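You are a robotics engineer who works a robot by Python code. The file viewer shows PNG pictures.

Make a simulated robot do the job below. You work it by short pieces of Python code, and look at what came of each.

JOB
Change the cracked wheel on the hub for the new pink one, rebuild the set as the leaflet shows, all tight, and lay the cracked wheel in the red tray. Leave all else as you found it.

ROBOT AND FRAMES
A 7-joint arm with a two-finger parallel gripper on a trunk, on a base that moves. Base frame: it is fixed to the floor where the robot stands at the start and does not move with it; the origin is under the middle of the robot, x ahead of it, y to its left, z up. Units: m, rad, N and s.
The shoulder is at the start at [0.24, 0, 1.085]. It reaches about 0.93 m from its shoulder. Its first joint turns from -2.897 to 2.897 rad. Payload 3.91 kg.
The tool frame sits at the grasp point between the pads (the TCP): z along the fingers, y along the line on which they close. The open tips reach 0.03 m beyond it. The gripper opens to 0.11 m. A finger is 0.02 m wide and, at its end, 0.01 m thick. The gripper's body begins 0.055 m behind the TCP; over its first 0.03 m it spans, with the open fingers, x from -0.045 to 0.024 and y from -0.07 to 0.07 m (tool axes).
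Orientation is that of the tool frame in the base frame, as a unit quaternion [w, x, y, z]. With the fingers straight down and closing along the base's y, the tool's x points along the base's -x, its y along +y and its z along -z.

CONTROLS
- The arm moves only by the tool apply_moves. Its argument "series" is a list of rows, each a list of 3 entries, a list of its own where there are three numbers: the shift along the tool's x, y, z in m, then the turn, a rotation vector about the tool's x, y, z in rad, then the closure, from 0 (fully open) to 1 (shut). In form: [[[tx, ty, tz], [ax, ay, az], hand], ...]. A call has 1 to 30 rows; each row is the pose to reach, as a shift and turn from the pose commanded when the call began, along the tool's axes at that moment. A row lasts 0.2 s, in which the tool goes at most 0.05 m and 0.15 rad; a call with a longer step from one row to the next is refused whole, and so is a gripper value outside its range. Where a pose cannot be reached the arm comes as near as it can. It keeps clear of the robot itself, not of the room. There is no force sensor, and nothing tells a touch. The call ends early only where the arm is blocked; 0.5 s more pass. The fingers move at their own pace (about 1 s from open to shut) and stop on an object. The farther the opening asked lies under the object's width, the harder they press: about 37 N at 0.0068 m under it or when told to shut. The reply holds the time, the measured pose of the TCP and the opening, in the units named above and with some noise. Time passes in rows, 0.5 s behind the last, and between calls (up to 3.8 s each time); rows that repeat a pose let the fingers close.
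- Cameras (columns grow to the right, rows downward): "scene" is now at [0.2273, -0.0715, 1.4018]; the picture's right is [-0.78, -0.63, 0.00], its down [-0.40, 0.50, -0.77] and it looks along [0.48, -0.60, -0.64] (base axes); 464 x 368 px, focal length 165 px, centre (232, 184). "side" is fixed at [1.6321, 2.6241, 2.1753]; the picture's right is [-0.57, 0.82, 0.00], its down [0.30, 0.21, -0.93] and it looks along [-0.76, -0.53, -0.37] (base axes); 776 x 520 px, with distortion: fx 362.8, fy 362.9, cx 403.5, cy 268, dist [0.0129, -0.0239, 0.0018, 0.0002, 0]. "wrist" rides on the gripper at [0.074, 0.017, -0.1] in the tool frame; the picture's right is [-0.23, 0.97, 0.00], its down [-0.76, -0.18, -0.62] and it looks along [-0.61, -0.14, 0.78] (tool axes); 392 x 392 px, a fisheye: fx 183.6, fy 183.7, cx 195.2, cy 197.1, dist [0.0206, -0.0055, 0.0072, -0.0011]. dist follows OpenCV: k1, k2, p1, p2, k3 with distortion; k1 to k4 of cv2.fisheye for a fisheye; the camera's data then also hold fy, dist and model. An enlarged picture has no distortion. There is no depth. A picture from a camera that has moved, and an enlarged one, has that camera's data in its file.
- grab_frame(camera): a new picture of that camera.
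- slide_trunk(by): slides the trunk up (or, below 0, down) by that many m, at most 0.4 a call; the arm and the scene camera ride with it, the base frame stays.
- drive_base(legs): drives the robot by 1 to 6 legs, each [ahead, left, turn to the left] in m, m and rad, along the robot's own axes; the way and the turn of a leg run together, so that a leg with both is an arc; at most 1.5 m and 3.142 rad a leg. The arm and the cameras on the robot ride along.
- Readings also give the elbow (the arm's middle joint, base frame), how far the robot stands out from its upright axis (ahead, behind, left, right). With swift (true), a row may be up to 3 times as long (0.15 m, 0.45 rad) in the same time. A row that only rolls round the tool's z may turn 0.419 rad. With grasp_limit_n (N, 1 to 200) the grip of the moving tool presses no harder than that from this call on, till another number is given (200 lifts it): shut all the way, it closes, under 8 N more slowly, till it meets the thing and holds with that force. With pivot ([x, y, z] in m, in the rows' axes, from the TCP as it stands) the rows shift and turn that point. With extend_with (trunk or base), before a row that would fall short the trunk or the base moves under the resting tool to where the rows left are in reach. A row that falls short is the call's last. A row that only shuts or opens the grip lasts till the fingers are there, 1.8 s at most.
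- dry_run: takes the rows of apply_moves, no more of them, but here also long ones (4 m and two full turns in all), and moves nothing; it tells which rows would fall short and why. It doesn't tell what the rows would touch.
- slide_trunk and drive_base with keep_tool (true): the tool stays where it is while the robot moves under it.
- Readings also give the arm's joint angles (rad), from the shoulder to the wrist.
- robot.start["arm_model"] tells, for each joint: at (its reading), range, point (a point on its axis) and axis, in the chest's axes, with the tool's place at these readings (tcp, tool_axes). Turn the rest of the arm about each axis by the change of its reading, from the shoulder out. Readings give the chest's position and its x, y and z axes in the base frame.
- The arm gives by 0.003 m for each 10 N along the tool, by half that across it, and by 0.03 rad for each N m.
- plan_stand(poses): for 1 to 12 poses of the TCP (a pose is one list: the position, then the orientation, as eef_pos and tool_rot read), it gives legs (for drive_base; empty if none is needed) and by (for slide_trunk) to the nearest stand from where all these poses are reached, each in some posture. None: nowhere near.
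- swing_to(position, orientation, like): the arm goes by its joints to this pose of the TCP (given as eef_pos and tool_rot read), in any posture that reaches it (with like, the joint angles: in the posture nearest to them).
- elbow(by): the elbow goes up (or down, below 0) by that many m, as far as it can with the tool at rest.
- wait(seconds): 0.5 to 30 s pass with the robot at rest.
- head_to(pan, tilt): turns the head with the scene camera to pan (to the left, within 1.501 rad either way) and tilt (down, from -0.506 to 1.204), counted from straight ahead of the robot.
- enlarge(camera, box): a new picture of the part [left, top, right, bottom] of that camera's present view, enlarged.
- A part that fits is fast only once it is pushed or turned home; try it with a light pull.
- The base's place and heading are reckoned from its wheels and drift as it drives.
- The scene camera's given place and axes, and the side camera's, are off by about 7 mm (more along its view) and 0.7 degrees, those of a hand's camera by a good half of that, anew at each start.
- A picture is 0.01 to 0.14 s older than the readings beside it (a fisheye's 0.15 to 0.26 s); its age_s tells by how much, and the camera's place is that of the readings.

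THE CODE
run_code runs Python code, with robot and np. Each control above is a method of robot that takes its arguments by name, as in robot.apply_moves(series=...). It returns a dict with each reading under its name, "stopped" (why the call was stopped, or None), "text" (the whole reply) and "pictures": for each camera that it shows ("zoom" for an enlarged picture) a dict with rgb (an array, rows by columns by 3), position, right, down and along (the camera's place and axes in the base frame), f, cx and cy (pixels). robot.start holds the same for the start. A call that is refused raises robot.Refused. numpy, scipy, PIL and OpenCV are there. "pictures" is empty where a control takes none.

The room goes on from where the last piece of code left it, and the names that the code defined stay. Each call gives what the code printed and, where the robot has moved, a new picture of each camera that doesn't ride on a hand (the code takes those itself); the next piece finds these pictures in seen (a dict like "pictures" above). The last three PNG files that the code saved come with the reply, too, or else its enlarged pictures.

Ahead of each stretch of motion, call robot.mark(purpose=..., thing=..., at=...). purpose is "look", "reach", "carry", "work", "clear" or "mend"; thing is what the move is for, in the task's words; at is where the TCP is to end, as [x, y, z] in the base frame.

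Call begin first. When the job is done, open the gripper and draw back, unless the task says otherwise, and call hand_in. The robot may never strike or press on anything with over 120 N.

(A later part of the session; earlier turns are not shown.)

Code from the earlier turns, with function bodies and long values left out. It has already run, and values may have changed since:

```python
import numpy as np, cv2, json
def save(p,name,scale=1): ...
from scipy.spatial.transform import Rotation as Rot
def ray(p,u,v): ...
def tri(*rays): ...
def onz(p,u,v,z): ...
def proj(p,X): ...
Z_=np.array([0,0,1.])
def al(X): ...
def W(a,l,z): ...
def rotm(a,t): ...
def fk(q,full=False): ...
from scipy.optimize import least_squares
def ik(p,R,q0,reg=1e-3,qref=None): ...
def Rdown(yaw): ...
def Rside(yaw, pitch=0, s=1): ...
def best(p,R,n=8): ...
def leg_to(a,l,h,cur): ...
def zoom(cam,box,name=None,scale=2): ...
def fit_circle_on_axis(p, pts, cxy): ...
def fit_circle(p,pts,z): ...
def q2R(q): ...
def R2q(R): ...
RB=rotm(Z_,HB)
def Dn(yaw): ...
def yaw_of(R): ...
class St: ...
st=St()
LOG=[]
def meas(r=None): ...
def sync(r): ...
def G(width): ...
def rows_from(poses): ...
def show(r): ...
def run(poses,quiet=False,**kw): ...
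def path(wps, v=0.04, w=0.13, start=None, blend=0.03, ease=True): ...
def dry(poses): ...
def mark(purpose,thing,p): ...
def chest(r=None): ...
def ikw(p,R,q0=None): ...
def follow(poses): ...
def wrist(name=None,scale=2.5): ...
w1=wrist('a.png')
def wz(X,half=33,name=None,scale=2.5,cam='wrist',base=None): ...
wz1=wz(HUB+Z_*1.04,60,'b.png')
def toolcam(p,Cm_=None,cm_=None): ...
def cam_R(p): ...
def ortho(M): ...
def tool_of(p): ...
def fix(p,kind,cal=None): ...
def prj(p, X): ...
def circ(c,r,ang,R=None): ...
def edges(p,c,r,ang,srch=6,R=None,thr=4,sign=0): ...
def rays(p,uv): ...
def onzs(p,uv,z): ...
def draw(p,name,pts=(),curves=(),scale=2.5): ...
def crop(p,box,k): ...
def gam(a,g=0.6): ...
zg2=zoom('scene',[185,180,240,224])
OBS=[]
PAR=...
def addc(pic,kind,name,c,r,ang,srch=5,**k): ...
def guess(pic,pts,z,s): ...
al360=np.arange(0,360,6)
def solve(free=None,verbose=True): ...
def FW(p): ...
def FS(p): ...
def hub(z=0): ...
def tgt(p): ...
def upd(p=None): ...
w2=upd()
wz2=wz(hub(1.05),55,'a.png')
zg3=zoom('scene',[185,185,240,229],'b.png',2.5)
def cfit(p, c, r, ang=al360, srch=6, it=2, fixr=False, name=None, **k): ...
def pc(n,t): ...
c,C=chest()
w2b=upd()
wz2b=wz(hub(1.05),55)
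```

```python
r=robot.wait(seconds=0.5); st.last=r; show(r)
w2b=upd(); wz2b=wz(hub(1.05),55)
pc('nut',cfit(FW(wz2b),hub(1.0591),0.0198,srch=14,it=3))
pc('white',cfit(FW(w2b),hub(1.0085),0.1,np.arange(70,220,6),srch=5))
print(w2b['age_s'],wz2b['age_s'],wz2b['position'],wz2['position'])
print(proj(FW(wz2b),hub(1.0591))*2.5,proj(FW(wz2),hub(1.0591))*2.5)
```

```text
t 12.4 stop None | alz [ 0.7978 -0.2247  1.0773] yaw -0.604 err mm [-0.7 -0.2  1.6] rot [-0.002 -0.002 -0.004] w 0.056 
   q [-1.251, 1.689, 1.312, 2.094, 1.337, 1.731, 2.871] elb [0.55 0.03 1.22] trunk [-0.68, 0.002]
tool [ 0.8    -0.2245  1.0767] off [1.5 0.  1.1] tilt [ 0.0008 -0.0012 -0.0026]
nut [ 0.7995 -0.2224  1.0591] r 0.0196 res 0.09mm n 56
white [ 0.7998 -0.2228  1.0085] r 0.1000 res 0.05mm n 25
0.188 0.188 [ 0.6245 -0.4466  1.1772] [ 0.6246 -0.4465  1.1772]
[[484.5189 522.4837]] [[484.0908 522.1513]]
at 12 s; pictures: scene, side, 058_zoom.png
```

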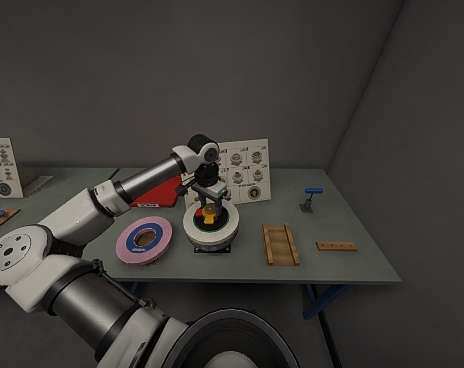

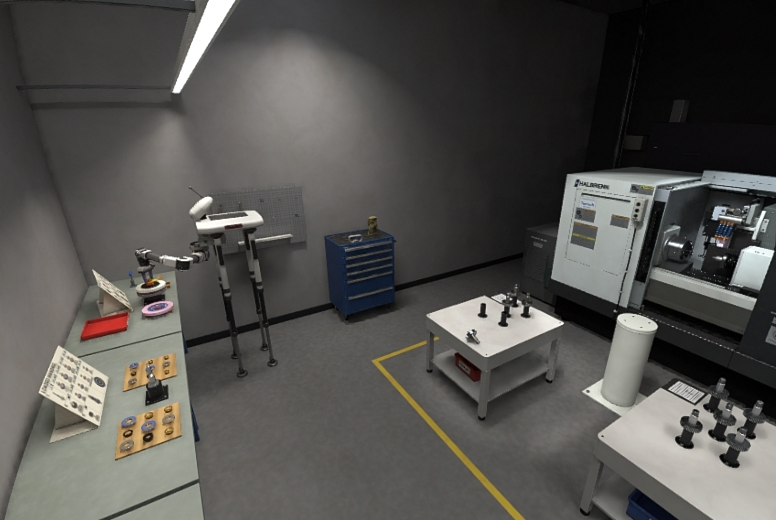

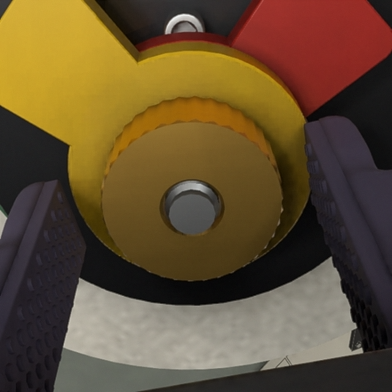

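```python
def roll_rows(dyaw,dz=0,g=None,step=0.41,y0=0,z0=0,ease=True):
    g=st.g if g is None else g
    n=int(np.ceil(abs(dyaw)/step))
    sp=np.array([0.5]+[1]*(n-1)+[0.5]) if ease and n>1 else np.ones(n)
    s=np.cumsum(sp)/sp.sum()
    return [[[0,0,float(-(z0+dz*x))],[0,0,float(-(y0+dyaw*x))],float(g)] for x in s]
def run_rows(rows,quiet=False,**kw):
    r=robot.apply_moves(series=rows,**kw); st.last=r
    st.p=st.p+st.R@np.array(rows[-1][0]); st.R=st.R@Rot.from_rotvec(rows[-1][1]).as_matrix(); st.g=rows[-1][2]
    LOG.append((st.p.copy(),st.R.copy(),{k:v for k,v in r.items() if k!='pictures'}))
    if r['stopped']: print('STOPPED',r['text']); show(r); sync(r)
    elif not quiet: show(r)
    return r
OBS.append(('circ',wz2b,'w',edges(FW(wz2b),hub(1.0591),0.0196,np.radians(al360),4),'nut'))
OBS.append(('circ',w2b,'w',edges(FW(w2b),hub(1.0085),0.1,np.radians(np.arange(70,220,6)),3),'white'))
p=tgt(W(0.7995,-0.2224,1.0762))
r=run([(p,st.R,st.g),(p,st.R,1.0)])
wz(hub(1.05),55,'a.png')
mark('work','knurled nut',hub(1.078))
r=run_rows(roll_rows(5.7,0.0015)+[[[0,0,-0.0015],[0,0,-5.7],1.0]])
w3=upd(); wz3=wz(hub(1.05),55,'b.png')
zoom('scene',[185,185,240,229],'c.png',2.5)
```

```text
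t 13.8 stop None | alz [ 0.7977 -0.2239  1.0765] yaw -0.603 err mm [-0.2 -1.4  1.4] rot [-0.    -0.004 -0.003] w 0.039 
   q [-1.257, 1.688, 1.311, 2.096, 1.34, 1.731, 2.875] elb [0.55 0.02 1.22] trunk [-0.68, 0.002]
t 17.2 stop None | alz [ 0.7982 -0.2235  1.0775] yaw -1.180 err mm [ 0.3 -1.1  0.9] rot [-0.003 -0.003  0.003] w 0.039 
   q [-1.312, 1.97, 1.457, 2.093, 1.168, 1.463, -2.74] elb [0.52 0.01 1.31] trunk [-0.68, 0.002]
tool [ 0.7972 -0.2232  1.078 ] off [-0.8 -0.8  1.3] tilt [-0.0035 -0.0006  0.0035]
at 17 s; pictures: scene, side, a.png, b.png, c.png
```

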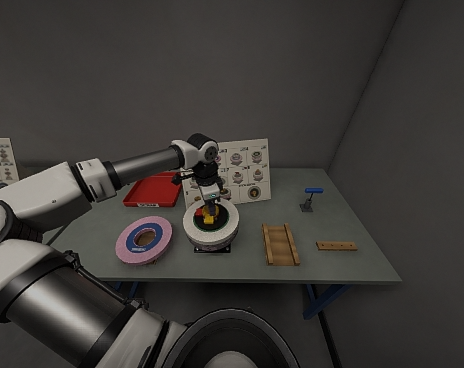

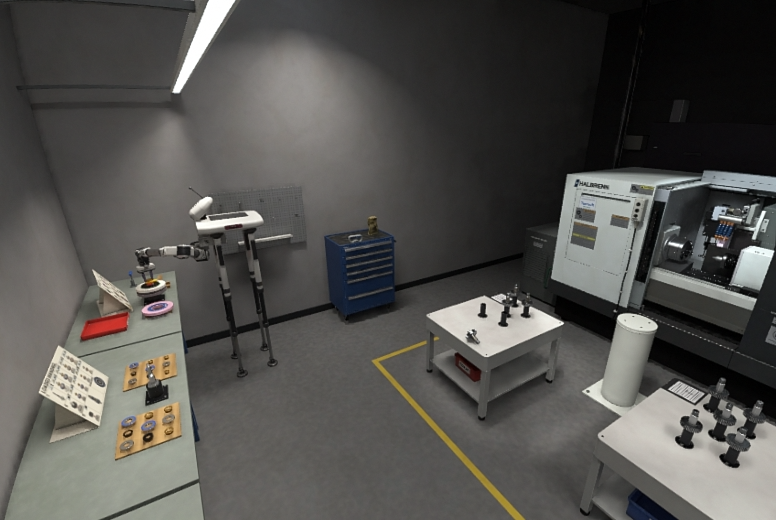

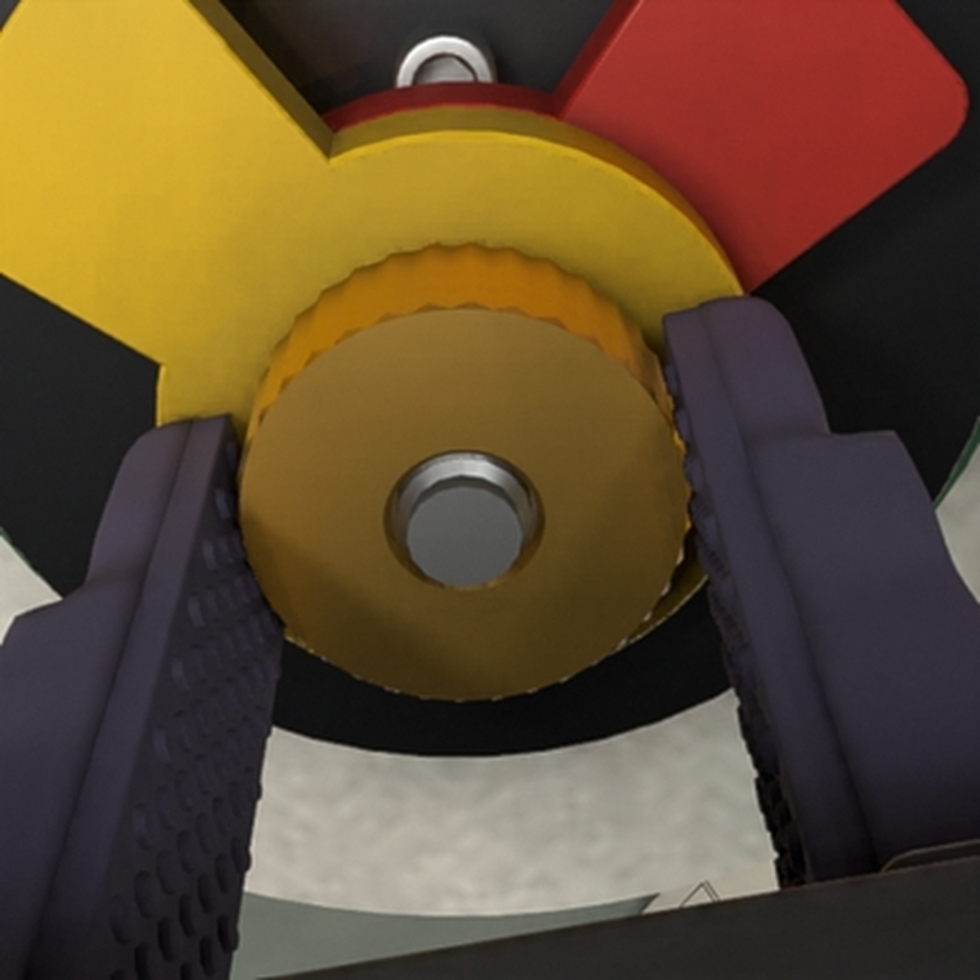

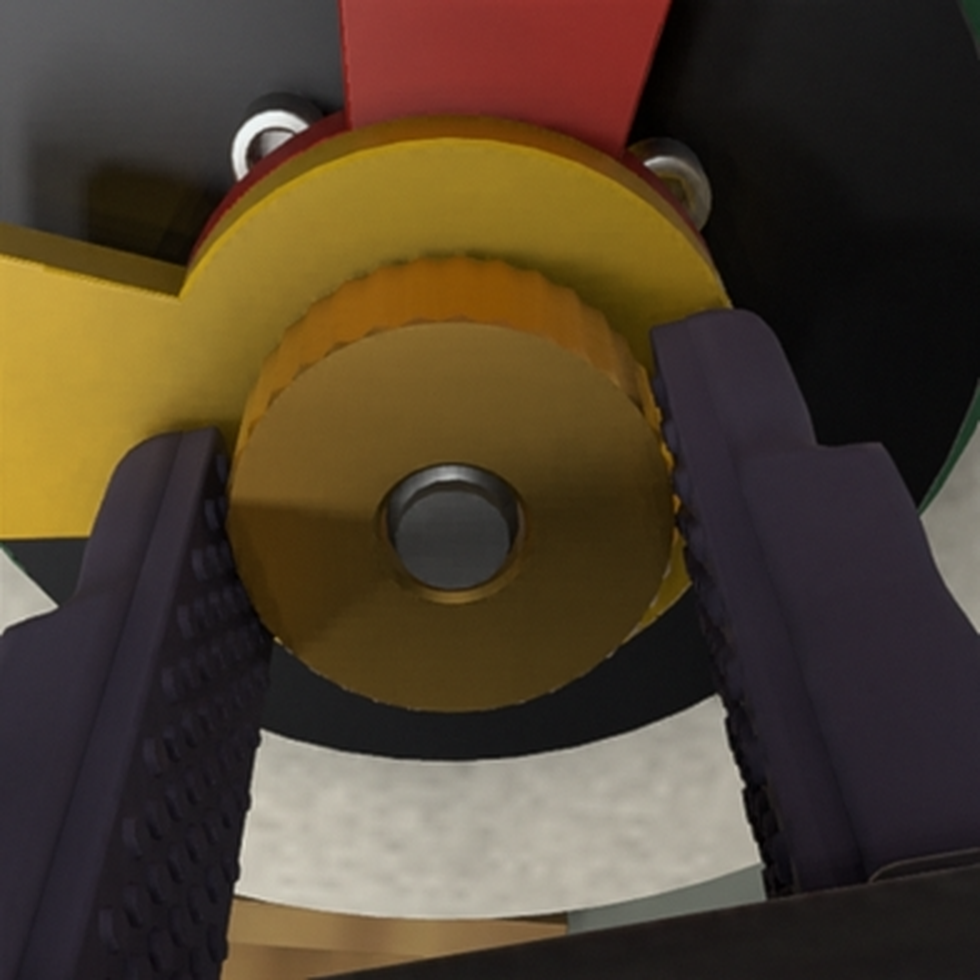

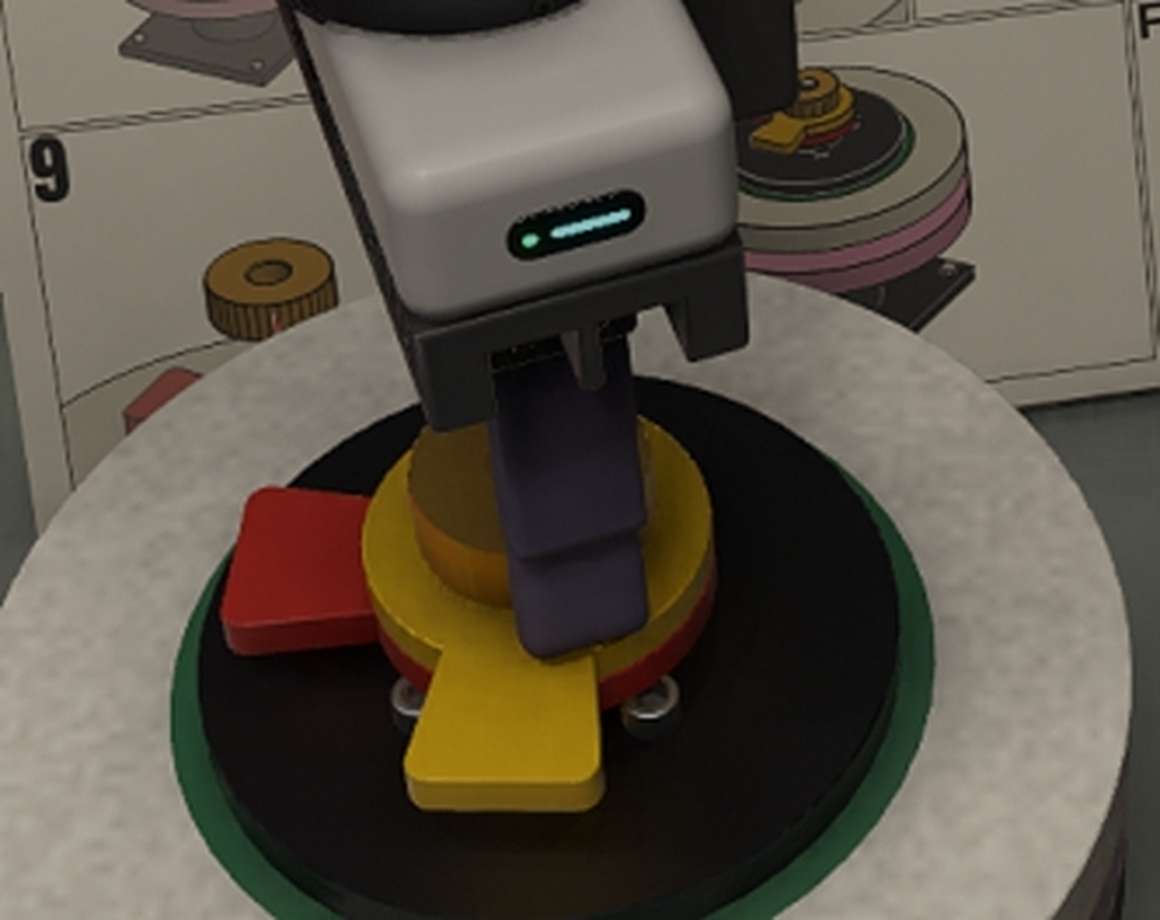

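```python
def cfit3(p,c,r,ang=al360,srch=6,it=3,name=None,**k):
    # centre and height of a level circle of known radius
    c=np.array(c,float); ang=np.radians(ang)
    for i in range(it):
        e=edges(p,c,r,ang,srch if i==0 else min(srch,3),**k)
        f=lambda v:(np.linalg.norm(onzs(p,e,v[2])[:,:2]-v[:2],axis=1)-r)
        s=least_squares(f,c,loss='cauchy',f_scale=0.0002,x_scale=1e-3); c=s.x
    if name: draw(p,name,[e],[circ(c,r,np.linspace(0,6.29,100))])
    return c,r,float(np.median(np.abs(s.fun))),len(e)
for n,p in [('before',wz2b),('after',wz3)]:
    pc(n+' nut',cfit3(FW(p),hub(1.06),0.0196,srch=10,name='a.png'))
    pc(n+' yel',cfit(FW(p),hub(1.043),0.029,np.arange(70,160,4),srch=5))
pc('white',cfit3(FW(w3),hub(1.0085),0.1,np.arange(20,210,5),srch=5,name='b.png'))
print('stud',al(onzs(FW(wz2b),[193.5,211],1.061)[0]),al(onzs(FW(wz3),[453/2.5,538/2.5],1.061)[0]))
print(wz3['position'],zoom('scene',[185,185,240,229])['position'],zg3['position'],st.last['text'])
```

```text
before nut [ 0.7994 -0.2223  1.0593] r 0.0196 res 0.08mm n 56
before yel [ 0.8001 -0.2233  1.043 ] r 0.0296 res 0.02mm n 22
after nut [ 0.7971 -0.223   1.0604] r 0.0196 res 0.07mm n 57
after yel [ 0.8006 -0.2284  1.043 ] r 0.0349 res 0.10mm n 14
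white [ 0.7969 -0.2238  1.0085] r 0.1000 res 0.07mm n 38
stud [ 0.7992 -0.2218  1.061 ] [ 0.797  -0.2229  1.061 ]
[ 0.6655 -0.4417  1.1782] [ 0.2714 -0.4445  1.4791] [ 0.2713 -0.4443  1.4805] time: 17.2
eef_pos: [0.6487, -0.5161, 1.0775]
tool_rot: [0.002, 0.71, 0.704, -0.001]
gripper_width: 0.039
joint angles: [-1.312, 1.97, 1.457, 2.093, 1.168, 1.463, -2.74]
elbow: [0.4794, -0.196, 1.3087]
joints allow a turn about the tool's z of: [5.76, -0.175]
trunk travel left (down, up): [-0.68, 0.002]
robot x, y, heading: [0.0338, -0.3446, -0.389]
stands out: [0.697, 0.34, 0.387, 0.34]
chest position: [0.1596, -0.3984, 1.1635]
chest axes: [[0.9228, -0.3854, 0.0002], [0.3854, 0.9228, 0.0002], [-0.0002, -0.0001, 1.0]]
head pan, tilt: [0.002, 0.7]
at 17 s; pictures: a.png, b.png
```

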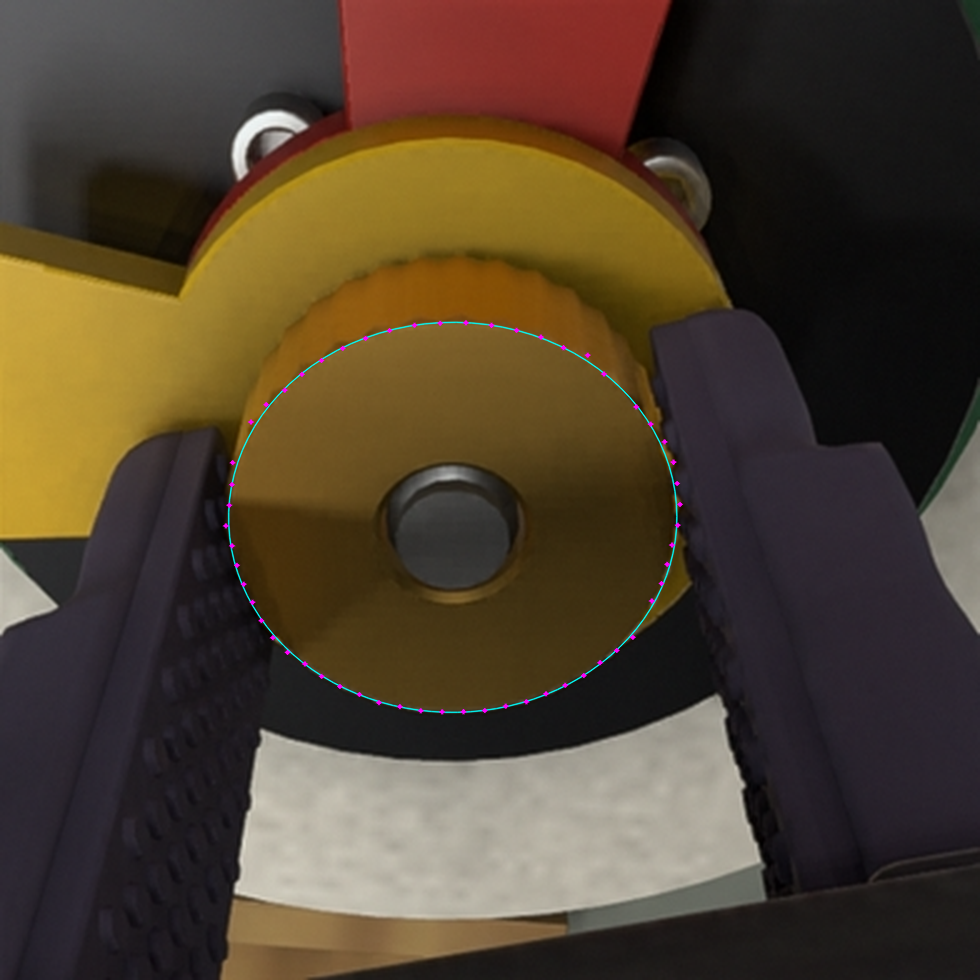

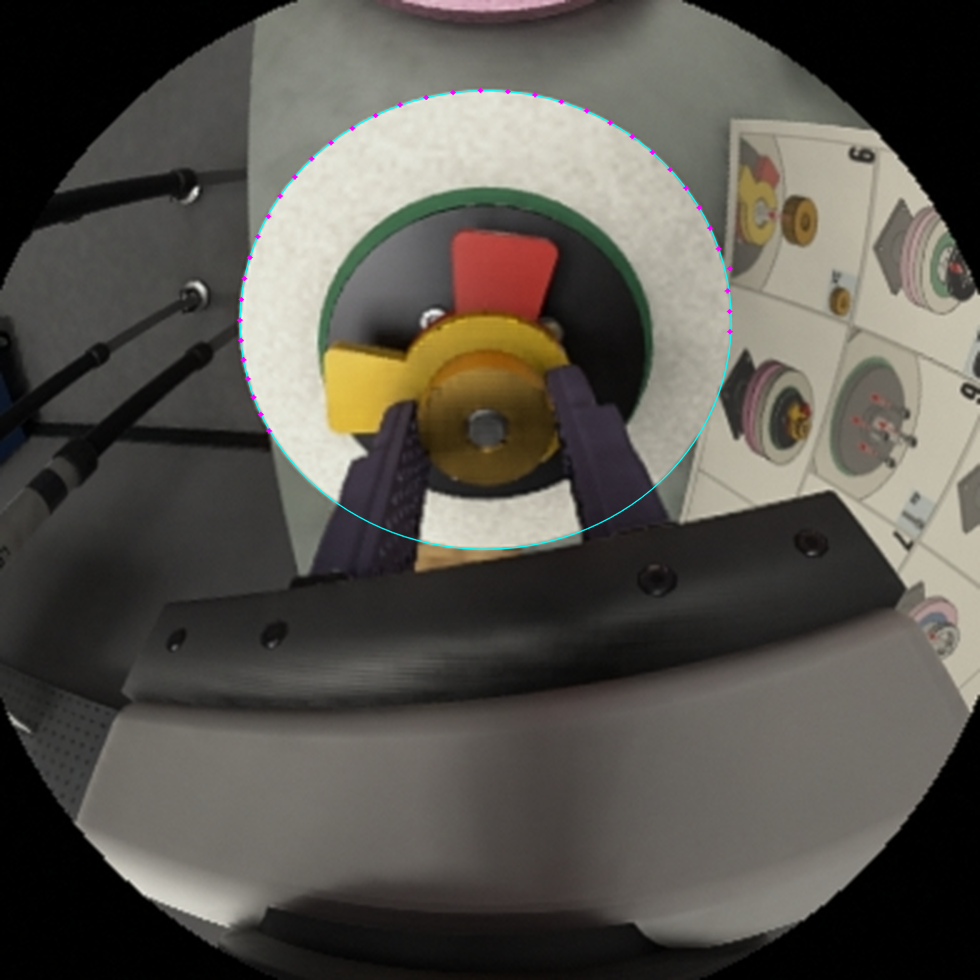

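```python
def cycle(dyaw,dz,gopen,gclose=1.0,lift=0.0,shift=(0,0,0),**kw):
    # let go, wind back, grip, turn; dyaw>0 unscrews
    n=int(np.ceil(abs(dyaw)/0.418)); s=np.arange(1,n+1)/n
    sh=st.R.T@np.array(shift,float)
    rows=[[[0,0,0],[0,0,0],gopen]]
    rows+=[[[float(v) for v in sh*x],[0,0,float(dyaw*x)],gopen] for x in s]
    rows+=[[[float(v) for v in sh],[0,0,float(dyaw)],gclose]]
    rows+=[[[float(sh[0]),float(sh[1]),float(sh[2]-dz*x)],[0,0,float(dyaw*(1-x))],gclose] for x in s]
    return run_rows(rows,**kw)
def nut_state(zn,name=None):
    w=wrist(); z=wz(hub(1.05),55); t,R=tool_of(w)
    a=cfit3(FW(z),hub(zn),0.0196,srch=10,name=name)
    return a[0],t,z,w
def stud_depth(z,c,zs):
    a=cfit(FW(z),np.r_[c[:2],zs],0.0048,srch=5); return a
zn=1.0604
for k in range(3):
    r=cycle(5.7,0.0015,G(0.048),quiet=True)
    if r['stopped']: break
    r=robot.wait(seconds=0.5) if False else r
    zn+=0.0014
    c,t,z,w=nut_state(zn,'abc'[k]+'.png'); zn=c[2]
    print(k,'nut',al(c),'tool',al(t),'cmd',al(st.p),'w',r['gripper_width'],r['joint angles'],r['time'])
```

```text
0 nut [ 0.7979 -0.2226  1.0638] tool [ 0.7979 -0.2223  1.0799] cmd [ 0.798  -0.2224  1.0781] w 0.0391 [-1.309, 1.948, 1.445, 2.093, 1.182, 1.489, -2.747] 24.9
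1 nut [ 0.7986 -0.2222  1.0656] tool [ 0.7986 -0.2215  1.0823] cmd [ 0.798  -0.2224  1.0796] w 0.0391 [-1.306, 1.923, 1.428, 2.089, 1.194, 1.517, -2.758] 32.6
2 nut [ 0.7974 -0.2229  1.0669] tool [ 0.7974 -0.2226  1.0838] cmd [ 0.798  -0.2224  1.0811] w 0.039 [-1.311, 1.944, 1.436, 2.089, 1.178, 1.496, -2.745] 40.3
at 40 s; pictures: scene, side, a.png, b.png, c.png
```

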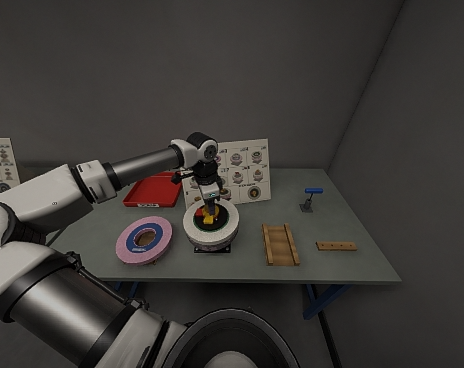

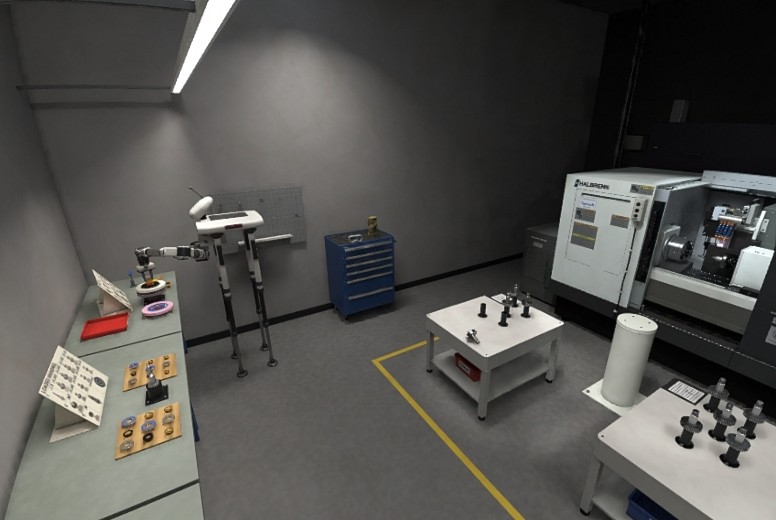

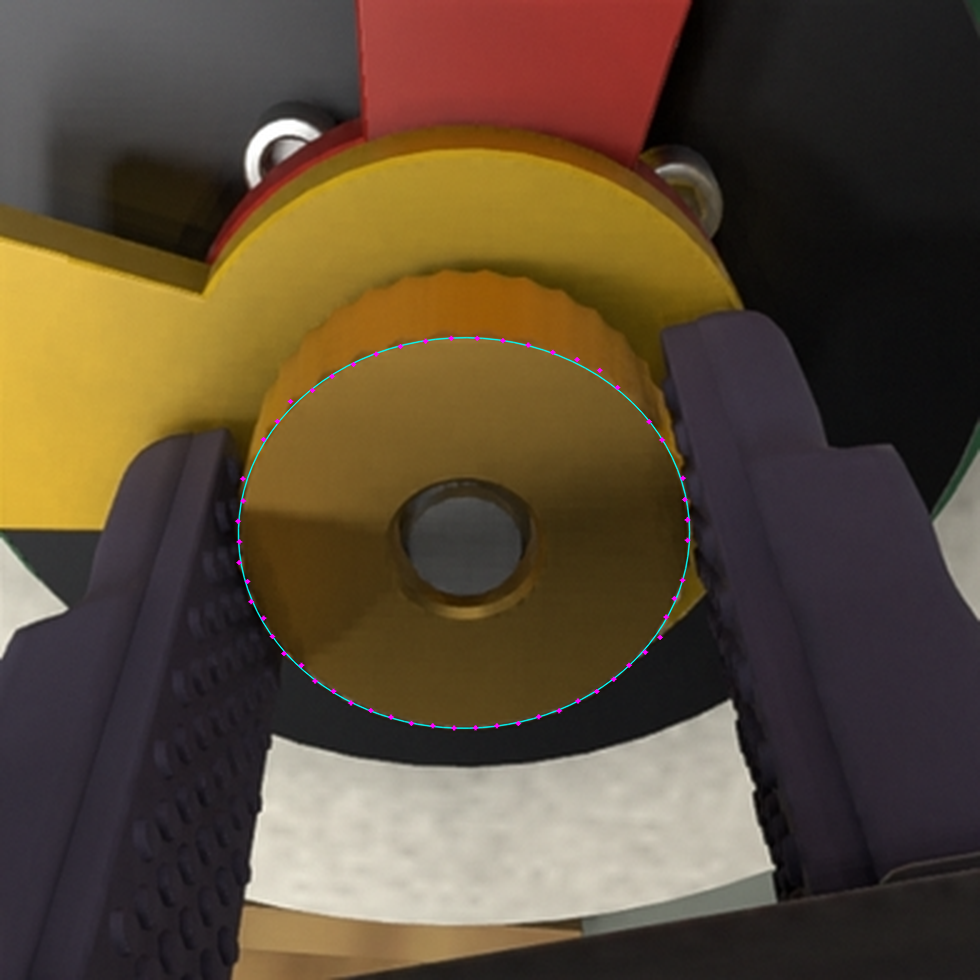

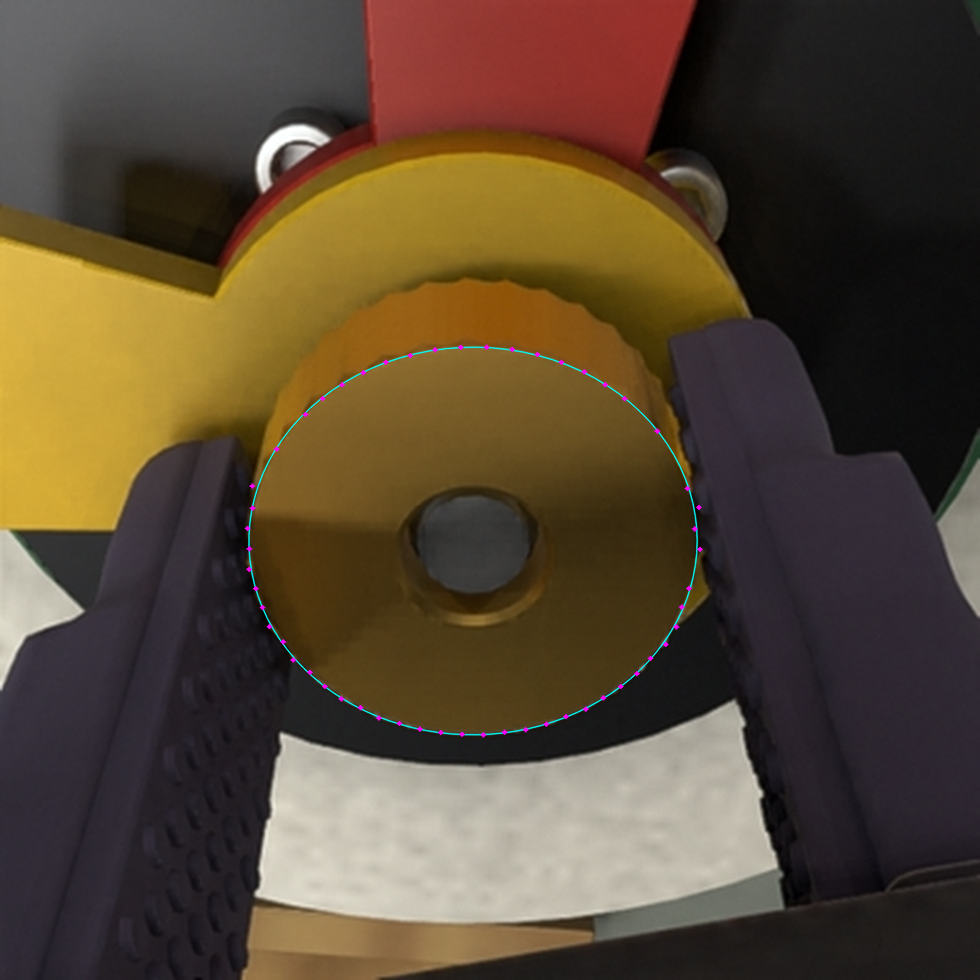

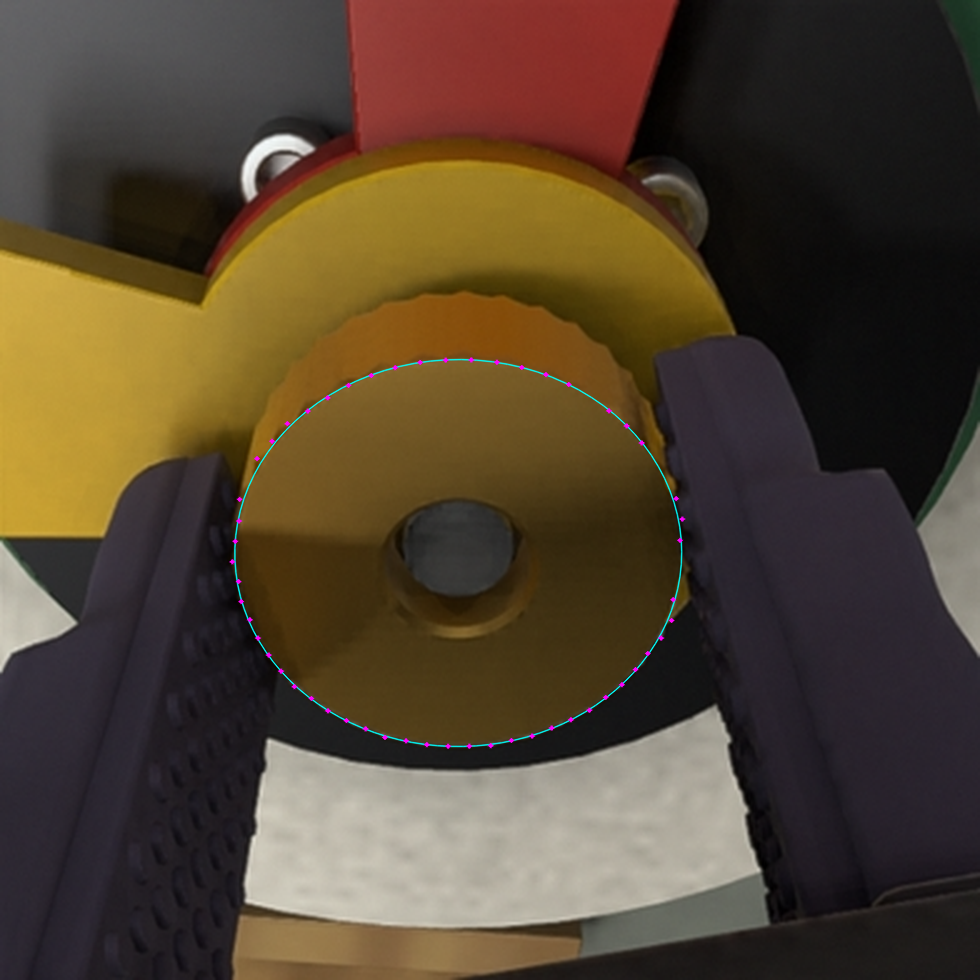

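```python
for k in range(4):
    r=cycle(5.7,0.0016,G(0.048),quiet=True)
    if r['stopped']: break
    zn+=0.0016
    c,t,z,w=nut_state(zn,'a.png'); zn=c[2]
    print(k,'nut',al(c),'tool',al(t),'cmd',al(st.p),'w',r['gripper_width'],r['joint angles'],r['time'])
zoom('scene',[185,180,240,224],'b.png',2.5)
zoom('side',[135,268,171,292],'c.png',1.5)
```

```text
0 nut [ 0.7986 -0.2227  1.0676] tool [ 0.7986 -0.2225  1.0839] cmd [ 0.798  -0.2224  1.0827] w 0.0394 [-1.309, 1.918, 1.421, 2.091, 1.196, 1.52, -2.754] 48.3
1 nut [ 0.7983 -0.2224  1.0696] tool [ 0.7983 -0.2225  1.0863] cmd [ 0.798  -0.2224  1.0843] w 0.0392 [-1.311, 1.939, 1.424, 2.087, 1.182, 1.508, -2.751] 56.0
2 nut [ 0.7972 -0.2207  1.0759] tool [ 0.7978 -0.2231  1.0886] cmd [ 0.798  -0.2224  1.0859] w 0.0392 [-1.307, 1.923, 1.415, 2.086, 1.189, 1.525, -2.752] 63.9
3 nut [ 0.7993 -0.2203  1.077 ] tool [ 0.7989 -0.2229  1.0894] cmd [ 0.798  -0.2224  1.0875] w 0.0392 [-1.314, 1.96, 1.428, 2.084, 1.162, 1.494, -2.74] 71.6
at 72 s; pictures: scene, side, a.png, b.png, c.png
```

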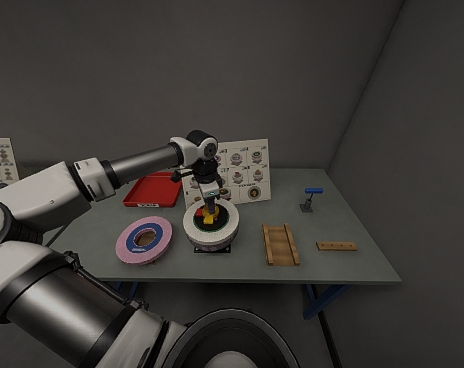

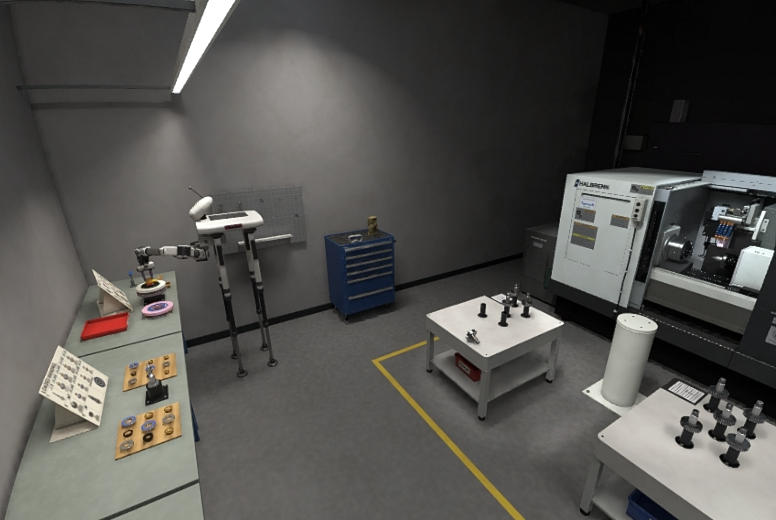

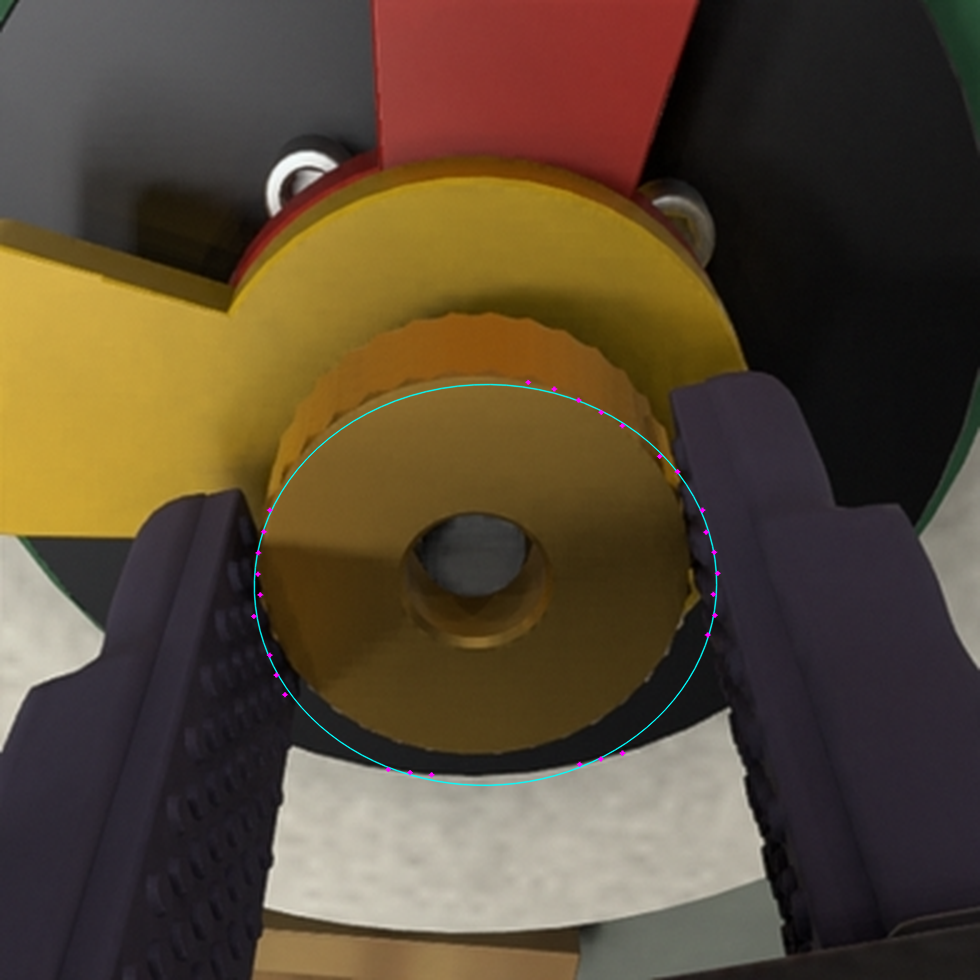

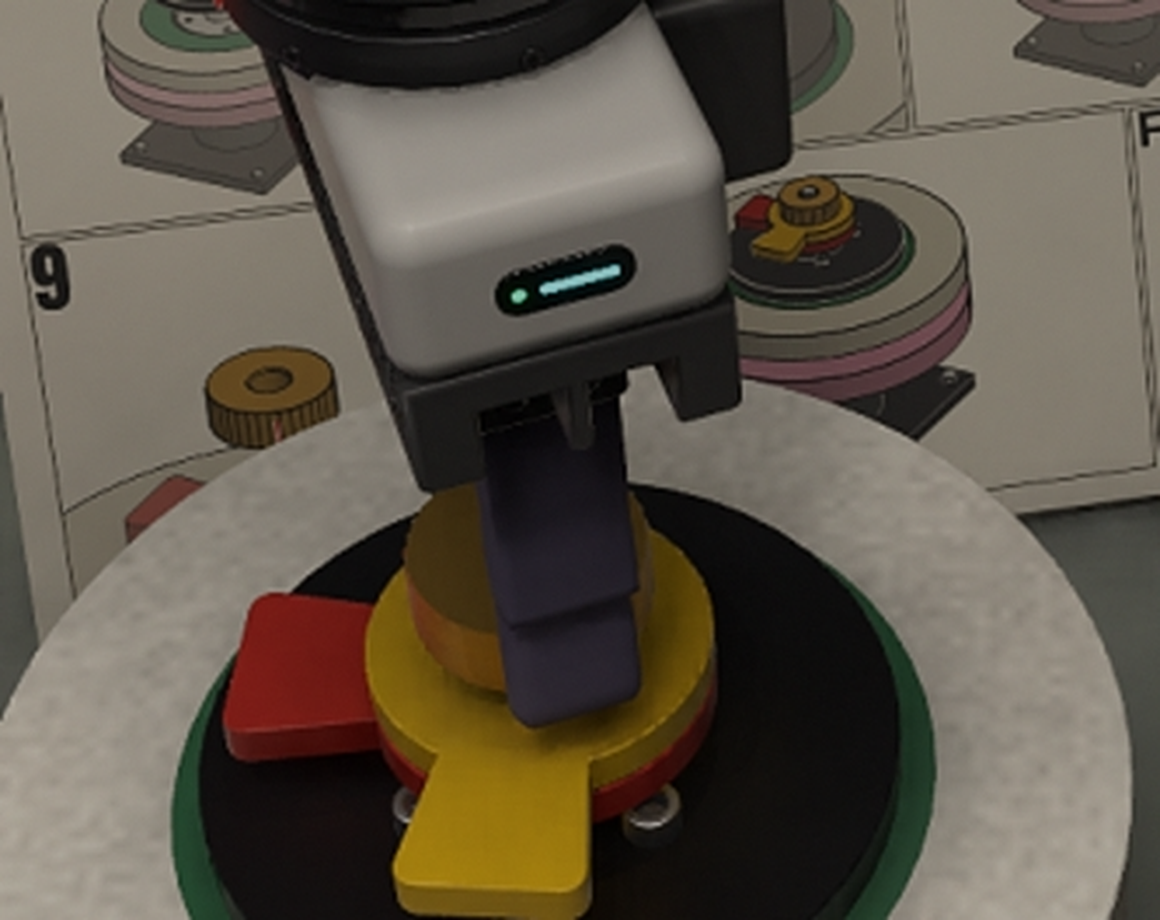

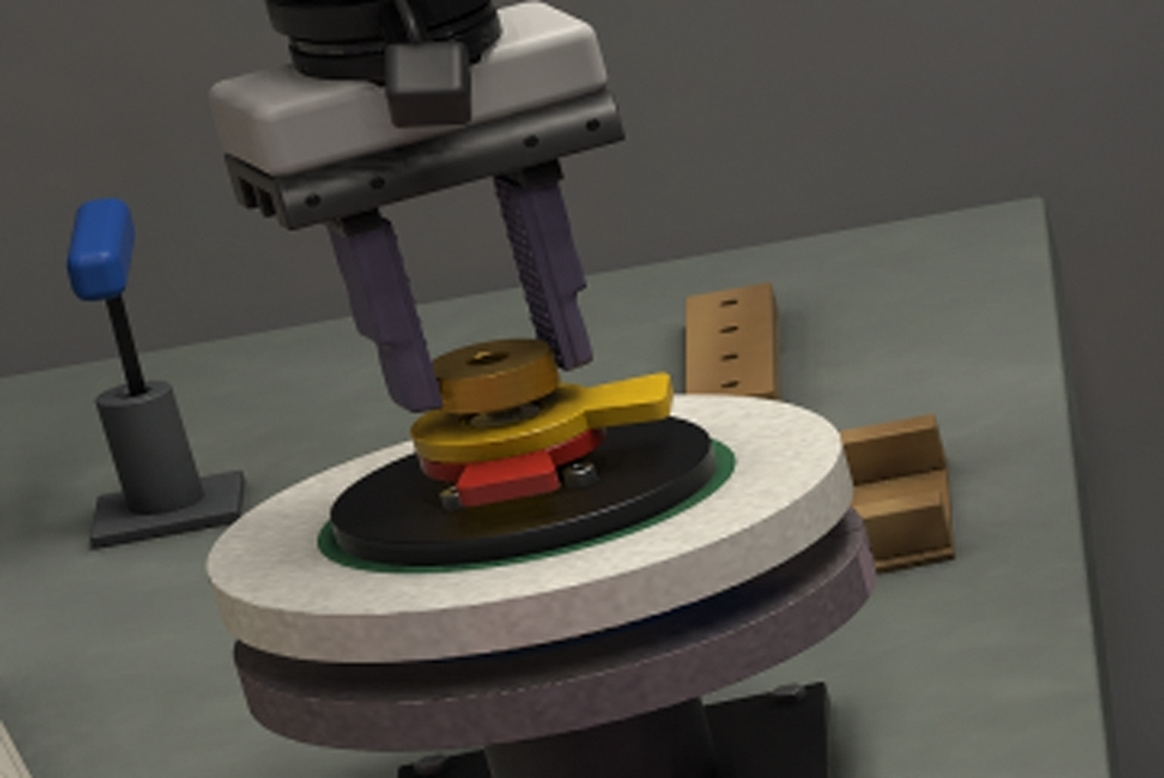

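```python
def in_tool(p,X): t,R=tool_of(p); return R.T@(X-t)
def nut_rel(zg,name=None):
    w=wrist(); z=wz(hub(1.06),55); t,R=tool_of(w)
    best=None
    for dz in (0,-0.002,-0.004,0.002):
        a=cfit3(FW(z),t-Z_*(zg-dz),0.0196,srch=4)
        sc_=a[3]/(a[2]+1e-4)
        if best is None or sc_>best[0]: best=(sc_,a)
    a=cfit3(FW(z),best[1][0],0.0196,srch=3,name=name)
    b=cfit3(FW(w),np.r_[t[:2],1.0085],0.1,np.arange(20,210,5),srch=4)
    print('nut in tool',in_tool(w,a[0]),'above white %.4f'%(a[0][2]-b[0][2]),'res',a[2:],b[2:],'tool z',t[2],'white z',b[0][2]); return a,b
nut_rel(0.019,'a.png')
r=run([(st.p+Z_*0.003,st.R,1.0),(st.p+Z_*0.003,st.R,1.0)])
nut_rel(0.019,'b.png')
zoom('side',[135,268,171,292],'c.png',1.5)
```

```text
nut in tool [-0.0005 -0.      0.0212] above white 0.0584 res (7.993026168539447e-05, 58) (6.374352333358979e-05, 38) tool z 1.0894329317918843 white z 1.0098175569054708
t 72.2 stop None | alz [ 0.7985 -0.2229  1.0913] yaw -1.183 err mm [ 0.5 -0.4  0.8] rot [-0.003 -0.003  0.   ] w 0.0392 
   q [-1.314, 1.963, 1.422, 2.082, 1.157, 1.499, -2.735] elb [0.52 0.01 1.31] trunk [-0.68, 0.002]
nut in tool [-0.0005 -0.0001  0.0214] above white 0.0598 res (6.386154473399935e-05, 57) (7.235602053722034e-05, 38) tool z 1.0933809719814054 white z 1.012227200597427
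at 72 s; pictures: scene, side, a.png, b.png, c.png
```

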